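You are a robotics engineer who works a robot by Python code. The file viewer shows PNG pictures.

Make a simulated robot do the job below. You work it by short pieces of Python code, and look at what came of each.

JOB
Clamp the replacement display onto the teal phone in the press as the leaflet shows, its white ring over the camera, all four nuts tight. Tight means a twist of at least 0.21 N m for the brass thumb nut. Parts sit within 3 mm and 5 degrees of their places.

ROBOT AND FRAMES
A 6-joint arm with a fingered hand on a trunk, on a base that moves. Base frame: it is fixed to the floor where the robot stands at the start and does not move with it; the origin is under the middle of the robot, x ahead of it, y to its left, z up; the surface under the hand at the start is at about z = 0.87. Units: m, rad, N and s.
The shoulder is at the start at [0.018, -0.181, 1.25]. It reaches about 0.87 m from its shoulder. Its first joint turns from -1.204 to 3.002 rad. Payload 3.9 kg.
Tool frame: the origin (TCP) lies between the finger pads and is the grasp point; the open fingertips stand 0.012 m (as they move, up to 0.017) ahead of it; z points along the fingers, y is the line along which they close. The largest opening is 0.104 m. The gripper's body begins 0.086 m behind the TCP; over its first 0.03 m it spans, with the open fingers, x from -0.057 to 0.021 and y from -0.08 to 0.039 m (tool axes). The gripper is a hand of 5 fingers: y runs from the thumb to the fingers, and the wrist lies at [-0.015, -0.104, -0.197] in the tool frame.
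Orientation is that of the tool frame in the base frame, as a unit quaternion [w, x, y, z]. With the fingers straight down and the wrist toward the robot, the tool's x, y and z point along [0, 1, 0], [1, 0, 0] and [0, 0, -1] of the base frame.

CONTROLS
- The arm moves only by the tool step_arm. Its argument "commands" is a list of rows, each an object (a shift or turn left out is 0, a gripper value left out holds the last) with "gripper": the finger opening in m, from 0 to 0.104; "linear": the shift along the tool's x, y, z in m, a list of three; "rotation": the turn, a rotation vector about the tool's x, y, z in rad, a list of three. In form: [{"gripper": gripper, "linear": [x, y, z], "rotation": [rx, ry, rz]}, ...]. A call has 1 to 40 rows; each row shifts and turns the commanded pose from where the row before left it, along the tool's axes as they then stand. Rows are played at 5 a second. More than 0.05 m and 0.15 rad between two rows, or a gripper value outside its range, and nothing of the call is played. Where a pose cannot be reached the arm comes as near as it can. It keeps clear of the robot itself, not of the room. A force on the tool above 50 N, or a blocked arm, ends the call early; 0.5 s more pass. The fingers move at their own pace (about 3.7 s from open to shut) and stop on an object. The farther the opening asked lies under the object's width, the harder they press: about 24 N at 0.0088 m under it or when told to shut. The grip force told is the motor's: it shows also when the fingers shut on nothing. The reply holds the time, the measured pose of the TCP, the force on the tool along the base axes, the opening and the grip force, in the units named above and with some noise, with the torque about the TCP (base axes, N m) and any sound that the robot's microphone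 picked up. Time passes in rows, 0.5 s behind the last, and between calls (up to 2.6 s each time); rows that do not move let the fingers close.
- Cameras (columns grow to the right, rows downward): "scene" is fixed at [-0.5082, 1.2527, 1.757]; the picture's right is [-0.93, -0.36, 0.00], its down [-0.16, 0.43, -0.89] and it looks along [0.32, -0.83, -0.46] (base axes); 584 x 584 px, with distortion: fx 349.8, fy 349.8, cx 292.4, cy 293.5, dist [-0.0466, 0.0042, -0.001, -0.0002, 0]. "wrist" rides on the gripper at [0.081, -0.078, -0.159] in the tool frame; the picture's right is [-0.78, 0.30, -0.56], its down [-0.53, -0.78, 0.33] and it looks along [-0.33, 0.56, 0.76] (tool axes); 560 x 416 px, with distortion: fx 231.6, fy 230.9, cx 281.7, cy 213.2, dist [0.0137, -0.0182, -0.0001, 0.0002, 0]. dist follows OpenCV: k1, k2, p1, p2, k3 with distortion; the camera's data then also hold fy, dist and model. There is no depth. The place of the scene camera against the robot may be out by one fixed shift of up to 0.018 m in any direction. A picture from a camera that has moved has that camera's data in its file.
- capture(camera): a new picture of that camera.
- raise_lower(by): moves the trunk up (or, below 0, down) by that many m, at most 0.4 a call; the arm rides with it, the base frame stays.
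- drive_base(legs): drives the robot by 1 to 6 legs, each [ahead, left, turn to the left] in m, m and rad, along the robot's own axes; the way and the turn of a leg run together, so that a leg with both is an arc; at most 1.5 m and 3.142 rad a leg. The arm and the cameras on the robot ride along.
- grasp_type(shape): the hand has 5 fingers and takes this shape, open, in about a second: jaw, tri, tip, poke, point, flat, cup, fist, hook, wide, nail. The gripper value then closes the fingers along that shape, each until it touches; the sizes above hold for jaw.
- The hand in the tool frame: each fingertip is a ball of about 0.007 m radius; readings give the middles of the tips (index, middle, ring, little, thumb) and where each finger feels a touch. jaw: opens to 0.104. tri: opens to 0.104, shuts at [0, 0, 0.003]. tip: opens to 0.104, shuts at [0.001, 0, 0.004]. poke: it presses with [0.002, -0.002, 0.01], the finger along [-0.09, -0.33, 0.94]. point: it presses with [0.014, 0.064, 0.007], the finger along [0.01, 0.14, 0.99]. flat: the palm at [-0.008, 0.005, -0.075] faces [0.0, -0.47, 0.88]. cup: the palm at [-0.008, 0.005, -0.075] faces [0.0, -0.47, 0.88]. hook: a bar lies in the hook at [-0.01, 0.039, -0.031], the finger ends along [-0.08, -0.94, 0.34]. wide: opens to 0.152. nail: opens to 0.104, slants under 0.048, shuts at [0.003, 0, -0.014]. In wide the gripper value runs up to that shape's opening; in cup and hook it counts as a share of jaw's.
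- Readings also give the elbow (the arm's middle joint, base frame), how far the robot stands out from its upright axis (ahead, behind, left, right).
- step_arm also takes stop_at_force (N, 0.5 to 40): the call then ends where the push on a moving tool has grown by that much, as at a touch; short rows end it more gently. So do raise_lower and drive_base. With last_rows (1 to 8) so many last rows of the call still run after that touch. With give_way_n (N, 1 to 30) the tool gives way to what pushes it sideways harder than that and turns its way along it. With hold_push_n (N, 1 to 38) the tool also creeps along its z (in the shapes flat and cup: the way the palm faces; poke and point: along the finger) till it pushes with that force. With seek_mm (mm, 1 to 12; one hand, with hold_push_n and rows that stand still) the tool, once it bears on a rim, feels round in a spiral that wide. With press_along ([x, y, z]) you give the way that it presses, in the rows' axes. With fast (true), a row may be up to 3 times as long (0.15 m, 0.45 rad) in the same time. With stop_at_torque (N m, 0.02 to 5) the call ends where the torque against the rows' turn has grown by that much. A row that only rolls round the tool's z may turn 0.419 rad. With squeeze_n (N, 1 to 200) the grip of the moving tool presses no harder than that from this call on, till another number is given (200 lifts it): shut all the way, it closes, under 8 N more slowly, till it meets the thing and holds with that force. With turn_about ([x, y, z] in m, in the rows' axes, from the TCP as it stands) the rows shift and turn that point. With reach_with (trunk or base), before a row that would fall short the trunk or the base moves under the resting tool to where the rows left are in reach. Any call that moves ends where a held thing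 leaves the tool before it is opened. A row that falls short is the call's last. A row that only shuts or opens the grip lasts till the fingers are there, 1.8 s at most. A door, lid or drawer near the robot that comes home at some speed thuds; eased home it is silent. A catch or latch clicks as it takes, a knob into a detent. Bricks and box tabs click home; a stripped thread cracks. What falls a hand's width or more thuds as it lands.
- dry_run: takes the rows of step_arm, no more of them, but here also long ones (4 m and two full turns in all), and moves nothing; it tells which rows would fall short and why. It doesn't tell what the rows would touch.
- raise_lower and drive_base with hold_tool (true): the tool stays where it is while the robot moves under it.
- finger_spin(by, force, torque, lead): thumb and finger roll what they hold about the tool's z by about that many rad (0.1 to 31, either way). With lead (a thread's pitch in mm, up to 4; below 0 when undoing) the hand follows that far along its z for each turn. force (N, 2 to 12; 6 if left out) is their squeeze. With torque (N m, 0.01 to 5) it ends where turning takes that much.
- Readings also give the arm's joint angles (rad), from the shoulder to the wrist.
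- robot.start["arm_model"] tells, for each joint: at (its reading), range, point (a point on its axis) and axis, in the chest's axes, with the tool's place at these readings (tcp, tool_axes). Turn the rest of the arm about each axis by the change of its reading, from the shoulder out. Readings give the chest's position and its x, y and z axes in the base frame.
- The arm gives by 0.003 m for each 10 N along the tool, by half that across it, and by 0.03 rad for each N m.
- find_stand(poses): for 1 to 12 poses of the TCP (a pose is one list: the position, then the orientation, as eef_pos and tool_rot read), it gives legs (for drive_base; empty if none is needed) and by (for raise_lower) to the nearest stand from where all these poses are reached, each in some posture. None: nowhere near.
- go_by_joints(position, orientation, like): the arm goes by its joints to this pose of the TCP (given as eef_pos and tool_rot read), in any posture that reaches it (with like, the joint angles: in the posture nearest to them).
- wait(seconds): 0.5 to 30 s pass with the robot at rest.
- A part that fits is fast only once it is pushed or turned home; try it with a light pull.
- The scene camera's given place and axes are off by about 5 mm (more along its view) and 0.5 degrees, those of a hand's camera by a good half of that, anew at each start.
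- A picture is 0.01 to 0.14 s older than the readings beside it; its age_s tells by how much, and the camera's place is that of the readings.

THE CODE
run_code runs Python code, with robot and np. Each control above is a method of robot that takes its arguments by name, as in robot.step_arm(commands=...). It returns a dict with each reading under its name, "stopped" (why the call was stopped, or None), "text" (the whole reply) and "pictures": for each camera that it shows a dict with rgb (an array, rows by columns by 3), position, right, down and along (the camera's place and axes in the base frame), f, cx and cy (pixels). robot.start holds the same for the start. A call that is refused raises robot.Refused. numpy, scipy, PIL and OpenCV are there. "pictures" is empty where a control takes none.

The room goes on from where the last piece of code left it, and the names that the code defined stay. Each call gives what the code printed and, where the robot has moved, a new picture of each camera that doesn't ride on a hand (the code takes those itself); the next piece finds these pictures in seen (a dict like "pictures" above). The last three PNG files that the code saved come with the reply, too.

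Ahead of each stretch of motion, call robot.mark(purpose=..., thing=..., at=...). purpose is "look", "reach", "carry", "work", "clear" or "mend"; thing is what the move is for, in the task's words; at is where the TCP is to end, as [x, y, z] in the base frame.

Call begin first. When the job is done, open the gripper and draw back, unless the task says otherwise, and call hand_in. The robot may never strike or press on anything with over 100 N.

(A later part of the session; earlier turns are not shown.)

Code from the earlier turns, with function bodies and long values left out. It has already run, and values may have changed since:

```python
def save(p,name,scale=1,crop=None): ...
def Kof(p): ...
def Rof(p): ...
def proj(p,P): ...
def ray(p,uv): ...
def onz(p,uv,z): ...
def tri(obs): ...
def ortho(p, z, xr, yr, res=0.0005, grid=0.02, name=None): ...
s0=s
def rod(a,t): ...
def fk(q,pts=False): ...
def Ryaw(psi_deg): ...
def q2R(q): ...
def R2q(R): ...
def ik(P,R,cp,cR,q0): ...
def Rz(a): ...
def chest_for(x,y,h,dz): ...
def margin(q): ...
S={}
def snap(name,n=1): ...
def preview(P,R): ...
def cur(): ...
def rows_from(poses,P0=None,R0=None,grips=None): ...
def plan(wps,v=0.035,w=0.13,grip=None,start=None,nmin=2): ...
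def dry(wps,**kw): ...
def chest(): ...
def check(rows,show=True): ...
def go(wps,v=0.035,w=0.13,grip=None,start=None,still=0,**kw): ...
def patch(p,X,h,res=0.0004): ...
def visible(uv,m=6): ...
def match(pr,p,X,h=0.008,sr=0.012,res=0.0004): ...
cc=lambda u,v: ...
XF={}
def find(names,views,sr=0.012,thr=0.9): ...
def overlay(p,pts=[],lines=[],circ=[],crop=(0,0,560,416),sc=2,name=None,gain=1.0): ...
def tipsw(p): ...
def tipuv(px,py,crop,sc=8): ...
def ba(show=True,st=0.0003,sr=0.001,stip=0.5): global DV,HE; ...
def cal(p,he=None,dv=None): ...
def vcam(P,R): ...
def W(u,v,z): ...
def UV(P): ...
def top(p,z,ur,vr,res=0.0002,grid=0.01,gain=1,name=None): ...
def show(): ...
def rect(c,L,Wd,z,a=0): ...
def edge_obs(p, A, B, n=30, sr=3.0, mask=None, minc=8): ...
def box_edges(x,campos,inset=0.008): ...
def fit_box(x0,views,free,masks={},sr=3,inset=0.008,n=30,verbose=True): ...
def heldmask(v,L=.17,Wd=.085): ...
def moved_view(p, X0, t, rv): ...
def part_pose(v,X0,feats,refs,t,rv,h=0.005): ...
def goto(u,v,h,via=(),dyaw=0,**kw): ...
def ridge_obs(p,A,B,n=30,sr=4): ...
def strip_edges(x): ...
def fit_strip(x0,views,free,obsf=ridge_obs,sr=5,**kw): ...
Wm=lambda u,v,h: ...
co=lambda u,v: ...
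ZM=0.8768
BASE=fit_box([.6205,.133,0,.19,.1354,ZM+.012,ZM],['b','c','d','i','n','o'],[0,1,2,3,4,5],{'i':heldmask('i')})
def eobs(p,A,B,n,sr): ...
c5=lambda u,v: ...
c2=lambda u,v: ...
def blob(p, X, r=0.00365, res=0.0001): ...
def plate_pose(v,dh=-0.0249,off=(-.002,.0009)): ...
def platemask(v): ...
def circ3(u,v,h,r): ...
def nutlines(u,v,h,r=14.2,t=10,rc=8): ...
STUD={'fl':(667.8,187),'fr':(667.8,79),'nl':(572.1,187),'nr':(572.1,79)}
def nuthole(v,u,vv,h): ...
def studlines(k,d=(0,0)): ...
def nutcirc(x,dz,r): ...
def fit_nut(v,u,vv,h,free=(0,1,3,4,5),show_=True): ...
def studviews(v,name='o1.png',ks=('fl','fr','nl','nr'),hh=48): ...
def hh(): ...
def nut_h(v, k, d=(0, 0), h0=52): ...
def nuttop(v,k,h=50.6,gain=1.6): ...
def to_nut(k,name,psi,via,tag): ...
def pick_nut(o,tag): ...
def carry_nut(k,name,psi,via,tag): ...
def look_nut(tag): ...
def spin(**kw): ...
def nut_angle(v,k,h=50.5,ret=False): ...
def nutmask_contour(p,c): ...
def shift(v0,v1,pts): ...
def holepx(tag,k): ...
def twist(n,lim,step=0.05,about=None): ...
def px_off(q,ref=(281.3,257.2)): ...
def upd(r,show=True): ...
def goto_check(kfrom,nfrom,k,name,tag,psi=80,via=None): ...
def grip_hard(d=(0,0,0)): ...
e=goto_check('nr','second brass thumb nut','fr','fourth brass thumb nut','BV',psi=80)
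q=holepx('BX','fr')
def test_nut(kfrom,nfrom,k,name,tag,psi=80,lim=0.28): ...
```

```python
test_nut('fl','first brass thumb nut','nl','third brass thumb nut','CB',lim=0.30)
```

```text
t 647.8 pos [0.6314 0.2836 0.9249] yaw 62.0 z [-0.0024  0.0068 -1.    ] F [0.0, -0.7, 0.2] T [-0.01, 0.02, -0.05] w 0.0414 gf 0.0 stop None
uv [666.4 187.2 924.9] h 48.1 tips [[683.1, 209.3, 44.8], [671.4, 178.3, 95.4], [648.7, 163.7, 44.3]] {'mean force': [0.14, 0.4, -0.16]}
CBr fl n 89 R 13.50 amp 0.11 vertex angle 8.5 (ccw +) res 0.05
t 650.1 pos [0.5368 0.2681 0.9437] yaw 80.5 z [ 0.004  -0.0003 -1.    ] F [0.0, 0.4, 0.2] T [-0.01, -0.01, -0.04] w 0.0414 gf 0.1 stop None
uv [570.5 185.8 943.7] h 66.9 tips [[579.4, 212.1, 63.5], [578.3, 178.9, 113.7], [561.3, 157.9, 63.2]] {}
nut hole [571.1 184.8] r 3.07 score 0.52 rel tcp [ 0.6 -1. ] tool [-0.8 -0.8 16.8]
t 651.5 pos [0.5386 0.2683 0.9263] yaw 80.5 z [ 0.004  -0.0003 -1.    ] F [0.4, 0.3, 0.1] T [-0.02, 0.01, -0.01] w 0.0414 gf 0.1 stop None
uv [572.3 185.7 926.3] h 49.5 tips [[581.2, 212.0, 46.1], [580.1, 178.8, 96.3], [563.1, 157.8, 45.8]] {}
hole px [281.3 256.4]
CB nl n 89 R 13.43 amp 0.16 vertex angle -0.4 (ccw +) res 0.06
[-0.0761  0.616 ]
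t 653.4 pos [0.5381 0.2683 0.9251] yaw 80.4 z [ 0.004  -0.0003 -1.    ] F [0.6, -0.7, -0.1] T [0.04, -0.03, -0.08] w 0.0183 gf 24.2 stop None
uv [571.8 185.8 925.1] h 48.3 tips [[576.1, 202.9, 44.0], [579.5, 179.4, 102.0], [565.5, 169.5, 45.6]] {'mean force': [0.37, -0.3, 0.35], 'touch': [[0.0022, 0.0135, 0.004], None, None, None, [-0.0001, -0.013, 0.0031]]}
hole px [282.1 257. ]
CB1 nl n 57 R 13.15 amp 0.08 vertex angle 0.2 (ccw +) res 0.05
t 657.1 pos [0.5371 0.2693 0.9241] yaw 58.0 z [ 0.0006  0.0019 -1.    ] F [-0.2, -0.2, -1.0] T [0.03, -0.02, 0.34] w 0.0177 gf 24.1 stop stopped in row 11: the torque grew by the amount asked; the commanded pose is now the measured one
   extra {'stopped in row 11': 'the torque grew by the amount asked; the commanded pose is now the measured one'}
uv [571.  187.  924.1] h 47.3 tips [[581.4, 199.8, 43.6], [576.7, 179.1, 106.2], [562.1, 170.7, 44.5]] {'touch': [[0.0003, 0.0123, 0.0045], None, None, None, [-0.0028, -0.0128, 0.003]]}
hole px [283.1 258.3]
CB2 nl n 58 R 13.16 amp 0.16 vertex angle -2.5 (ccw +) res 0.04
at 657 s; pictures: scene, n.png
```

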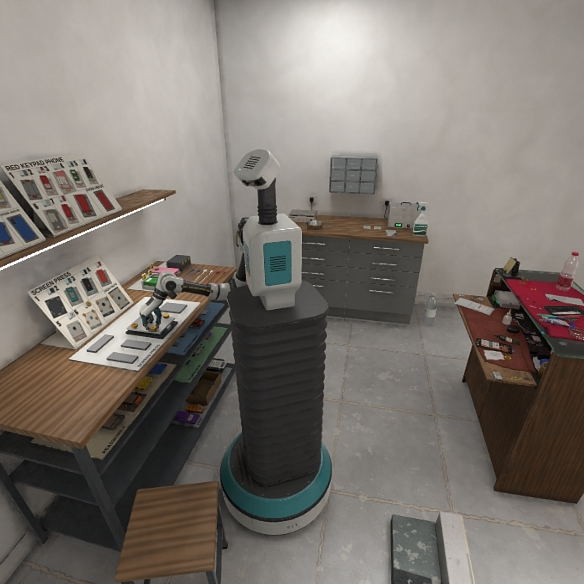

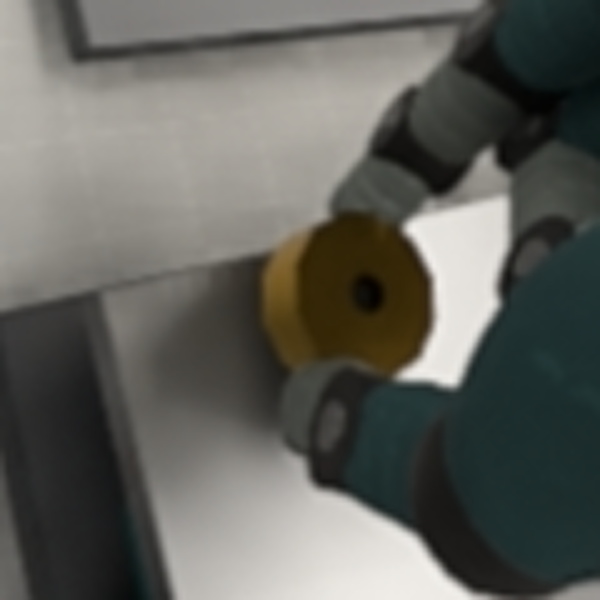

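```python
robot.mark(purpose='clear',thing='press',at=Wm(490,185,150).tolist())
upd(robot.step_arm(commands=[{'gripper':0.046}]));show()
snap('CC',6);nut_angle('CC','nl')
assert not S.get('touch')
u=hh();P,R=cur()
wp=[(Wm(u[0],u[1],80),R),(Wm(490,185,150),35)]
check(plan(wp,v=0.025))
rows=plan(wp,v=0.025)
for r_ in rows[3:]:r_['gripper']=0.104
d=robot.dry_run(commands=rows)['text'];assert 'would fall short: row' not in d,d
upd(robot.step_arm(commands=rows+[{},{}]));show()
snap('CD',8);p=cal('CD')
bi=fit_box(BASE,['CD'],[0,1,2])
overlay(p,crop=(100,40,420,330),sc=3.5,name='w1.png')
ss_=[robot.capture(camera='scene')['pictures']['scene']['rgb'].astype(float) for i in range(8)]
save(np.hstack([np.mean(ss_,0)[245:380,60:240],s0['rgb'][245:380,60:240]]),'s.png',3.8)
```

```text
t 658.6 pos [0.5372 0.2698 0.9245] yaw 57.4 z [-0.0019  0.0006 -1.    ] F [-0.4, 1.1, 0.0] T [0.0, 0.03, 0.01] w 0.0464 gf 0.0 stop None
uv [571.2 187.4 924.5] h 47.7 tips [[591.0, 210.0, 43.4], [576.2, 178.8, 95.1], [550.7, 164.4, 44.3]] {'mean force': [0.01, -0.13, 0.11]}
CC nl n 89 R 13.35 amp 0.15 vertex angle -1.7 (ccw +) res 0.06
[0.62 0.57 0.5  0.42 0.33 0.23 0.19] [ 0.06  0.04  0.    2.32  0.   -1.74  0.06]
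t 661.4 pos [0.4568 0.2559 1.0256] yaw 35.1 z [-0.0009 -0.0018 -1.    ] F [0.1, -0.2, 0.3] T [-0.01, 0.0, 0.02] w 0.1012 gf 0.0 stop None
uv [ 489.6  185.6 1025.6] h 148.8 tips [[541.5, 211.3, 145.4], [489.4, 176.0, 195.5], [435.3, 158.5, 146.8]] {'mean force': [0.14, -0.05, -0.12]}
u 620.7 v 128.5 a -0.04 L 189.7 W 135.3 ht 11.4 hb 0.0 [('CD', 0, 3, 1.25), ('CD', 1, 19, 0.01), ('CD', 2, 20, -0.01)]
at 661 s; pictures: scene, w1.png, s.png
```

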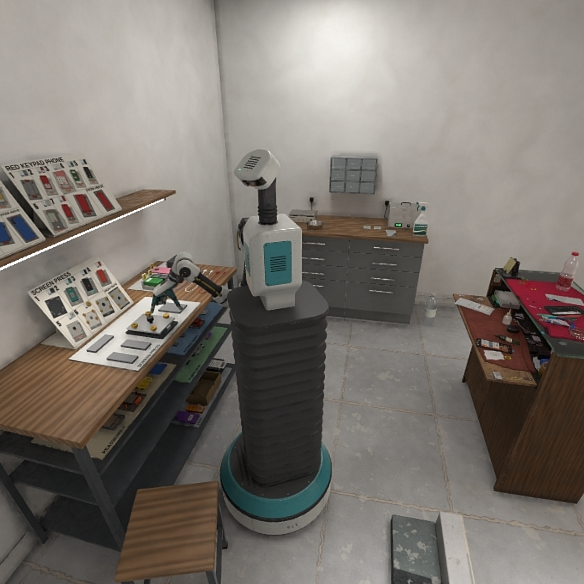

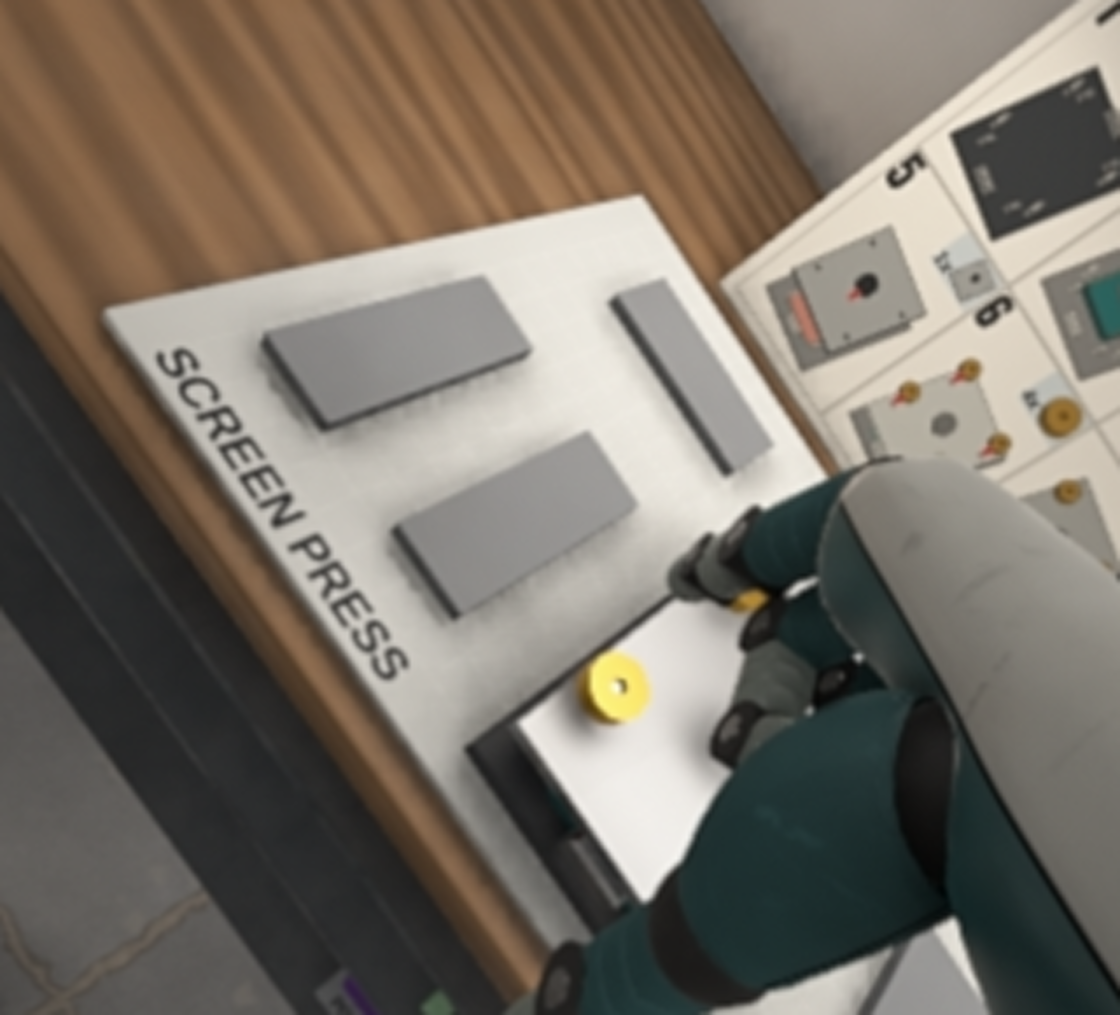

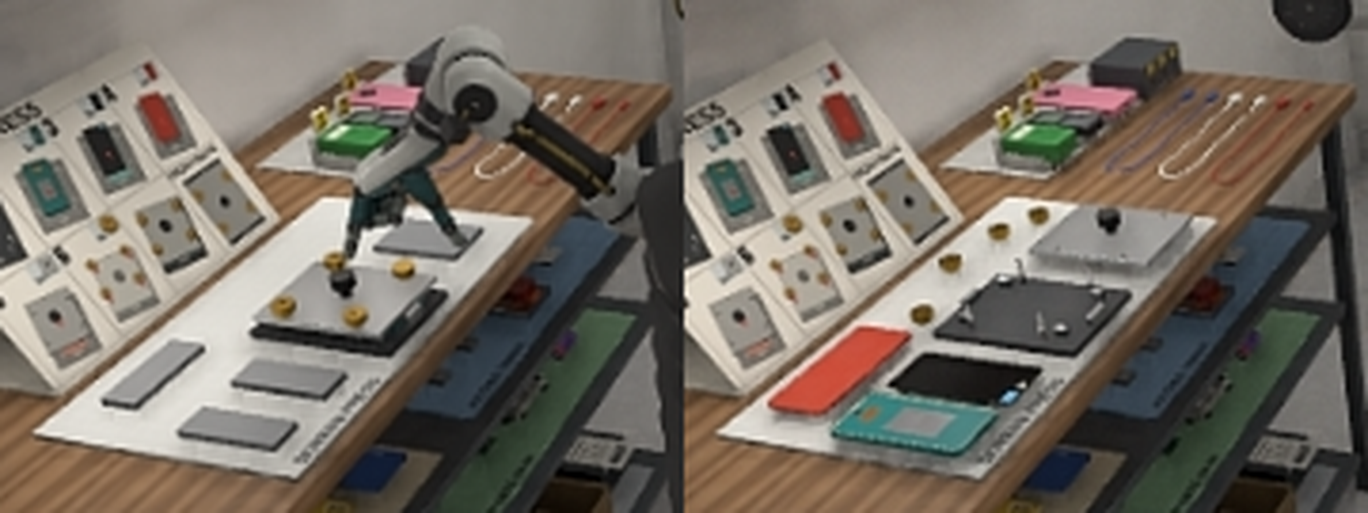

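```python
pts=[tuple(UV(XF[k])*1e3-[0,0,ZM*1e3]) for k in('tP','tS2','tE2')]
print('mat',shift('K','CD',[tuple(np.round(a,1)) for a in pts]))
print('press',shift('K','CD',[(525,200.5,11.5),(535,198.5,34.5)]))
nuthole('CD',571.6,187,50)
print('mat',shift('K','CA0',[tuple(np.round(a,1)) for a in pts]))
print('press',shift('K','CA0',[(525,200.5,11.5),(535,198.5,34.5)]))
for k in STUD: nuthole('BV0',*STUD[k],50)
overlay(cal('CD'),lines=[np.linspace(a,b,10) for a,b in box_edges(BASE,cal('CD')['position'])],crop=(200,180,330,310),sc=7,name='w1.png');
```

```text
(np.float64(523.1), np.float64(295.6), np.float64(0.0)) [-0.1 -0.7] 0.99
(np.float64(522.3), np.float64(244.3), np.float64(0.0)) [-0.2 -0.5] 0.98
(np.float64(522.7), np.float64(269.3), np.float64(0.0)) [-0.1 -0.6] 0.99
mat [-0.1426 -0.6233]
(525, 200.5, 11.5) [-4.3 -0.1] 0.99
press [-4.3241 -0.0772]
nut hole [573.  186.9] r 1.98 score 0.84 rel tcp [83.4  1.3] tool [-36.1  75.3  98.7]
(np.float64(523.1), np.float64(295.6), np.float64(0.0)) [-0.3 -0.6] 0.98
(np.float64(522.3), np.float64(244.3), np.float64(0.0)) [-0.2 -0.5] 0.98
(np.float64(522.7), np.float64(269.3), np.float64(0.0)) [-0.2 -0.6] 0.98
mat [-0.2252 -0.5527]
(525, 200.5, 11.5) [ 0.1 -1. ] 0.99
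press [ 0.0947 -1.0294]
nut hole [667. 184.] r 3.18 score 0.80 rel tcp [ -0.7 105.6] tool [34.2 99.9 16.6]
nut hole [666.6  76.7] r 3.18 score 0.78 rel tcp [-1.1 -1.7] tool [ 0.5 -2.  16.4]
nut hole [571.8 184.1] r 3.05 score 0.88 rel tcp [-95.9 105.7] tool [124.5  69.8  16.6]
nut hole [571.6  76.8] r 3.23 score 0.57 rel tcp [-96.1  -1.6] tool [ 90.6 -32.   16.4]
at 661 s; pictures: w1.png
```

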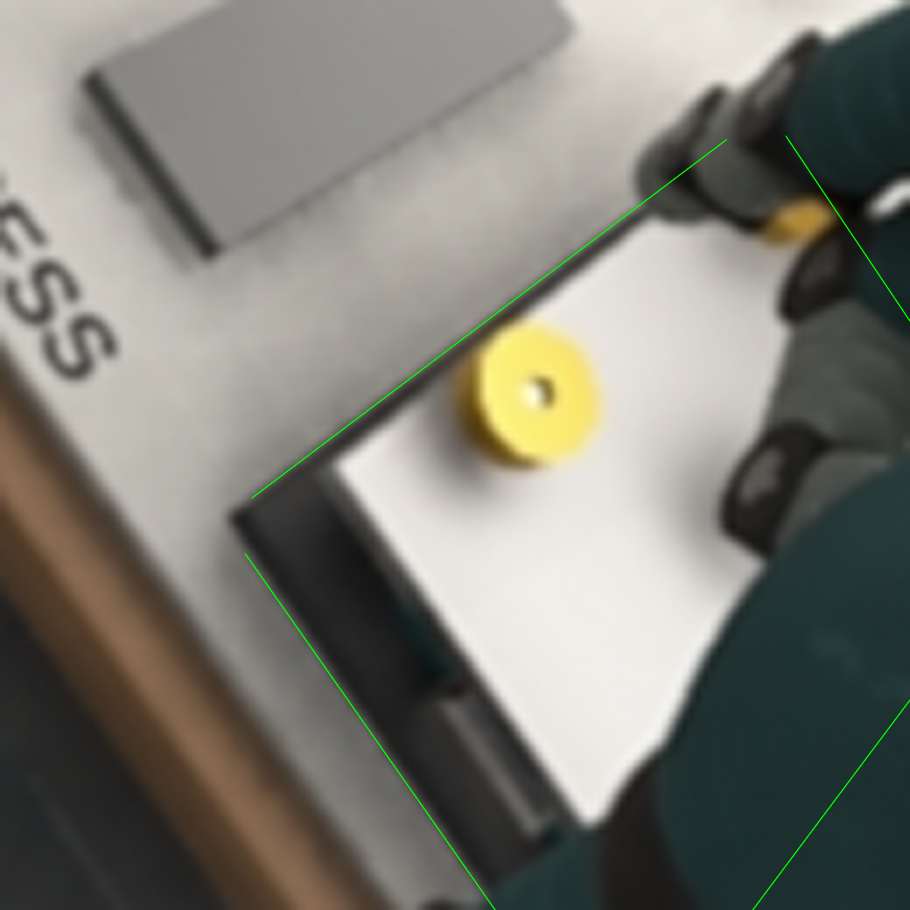

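Request:
hand_in()

```text
Handed in.
```

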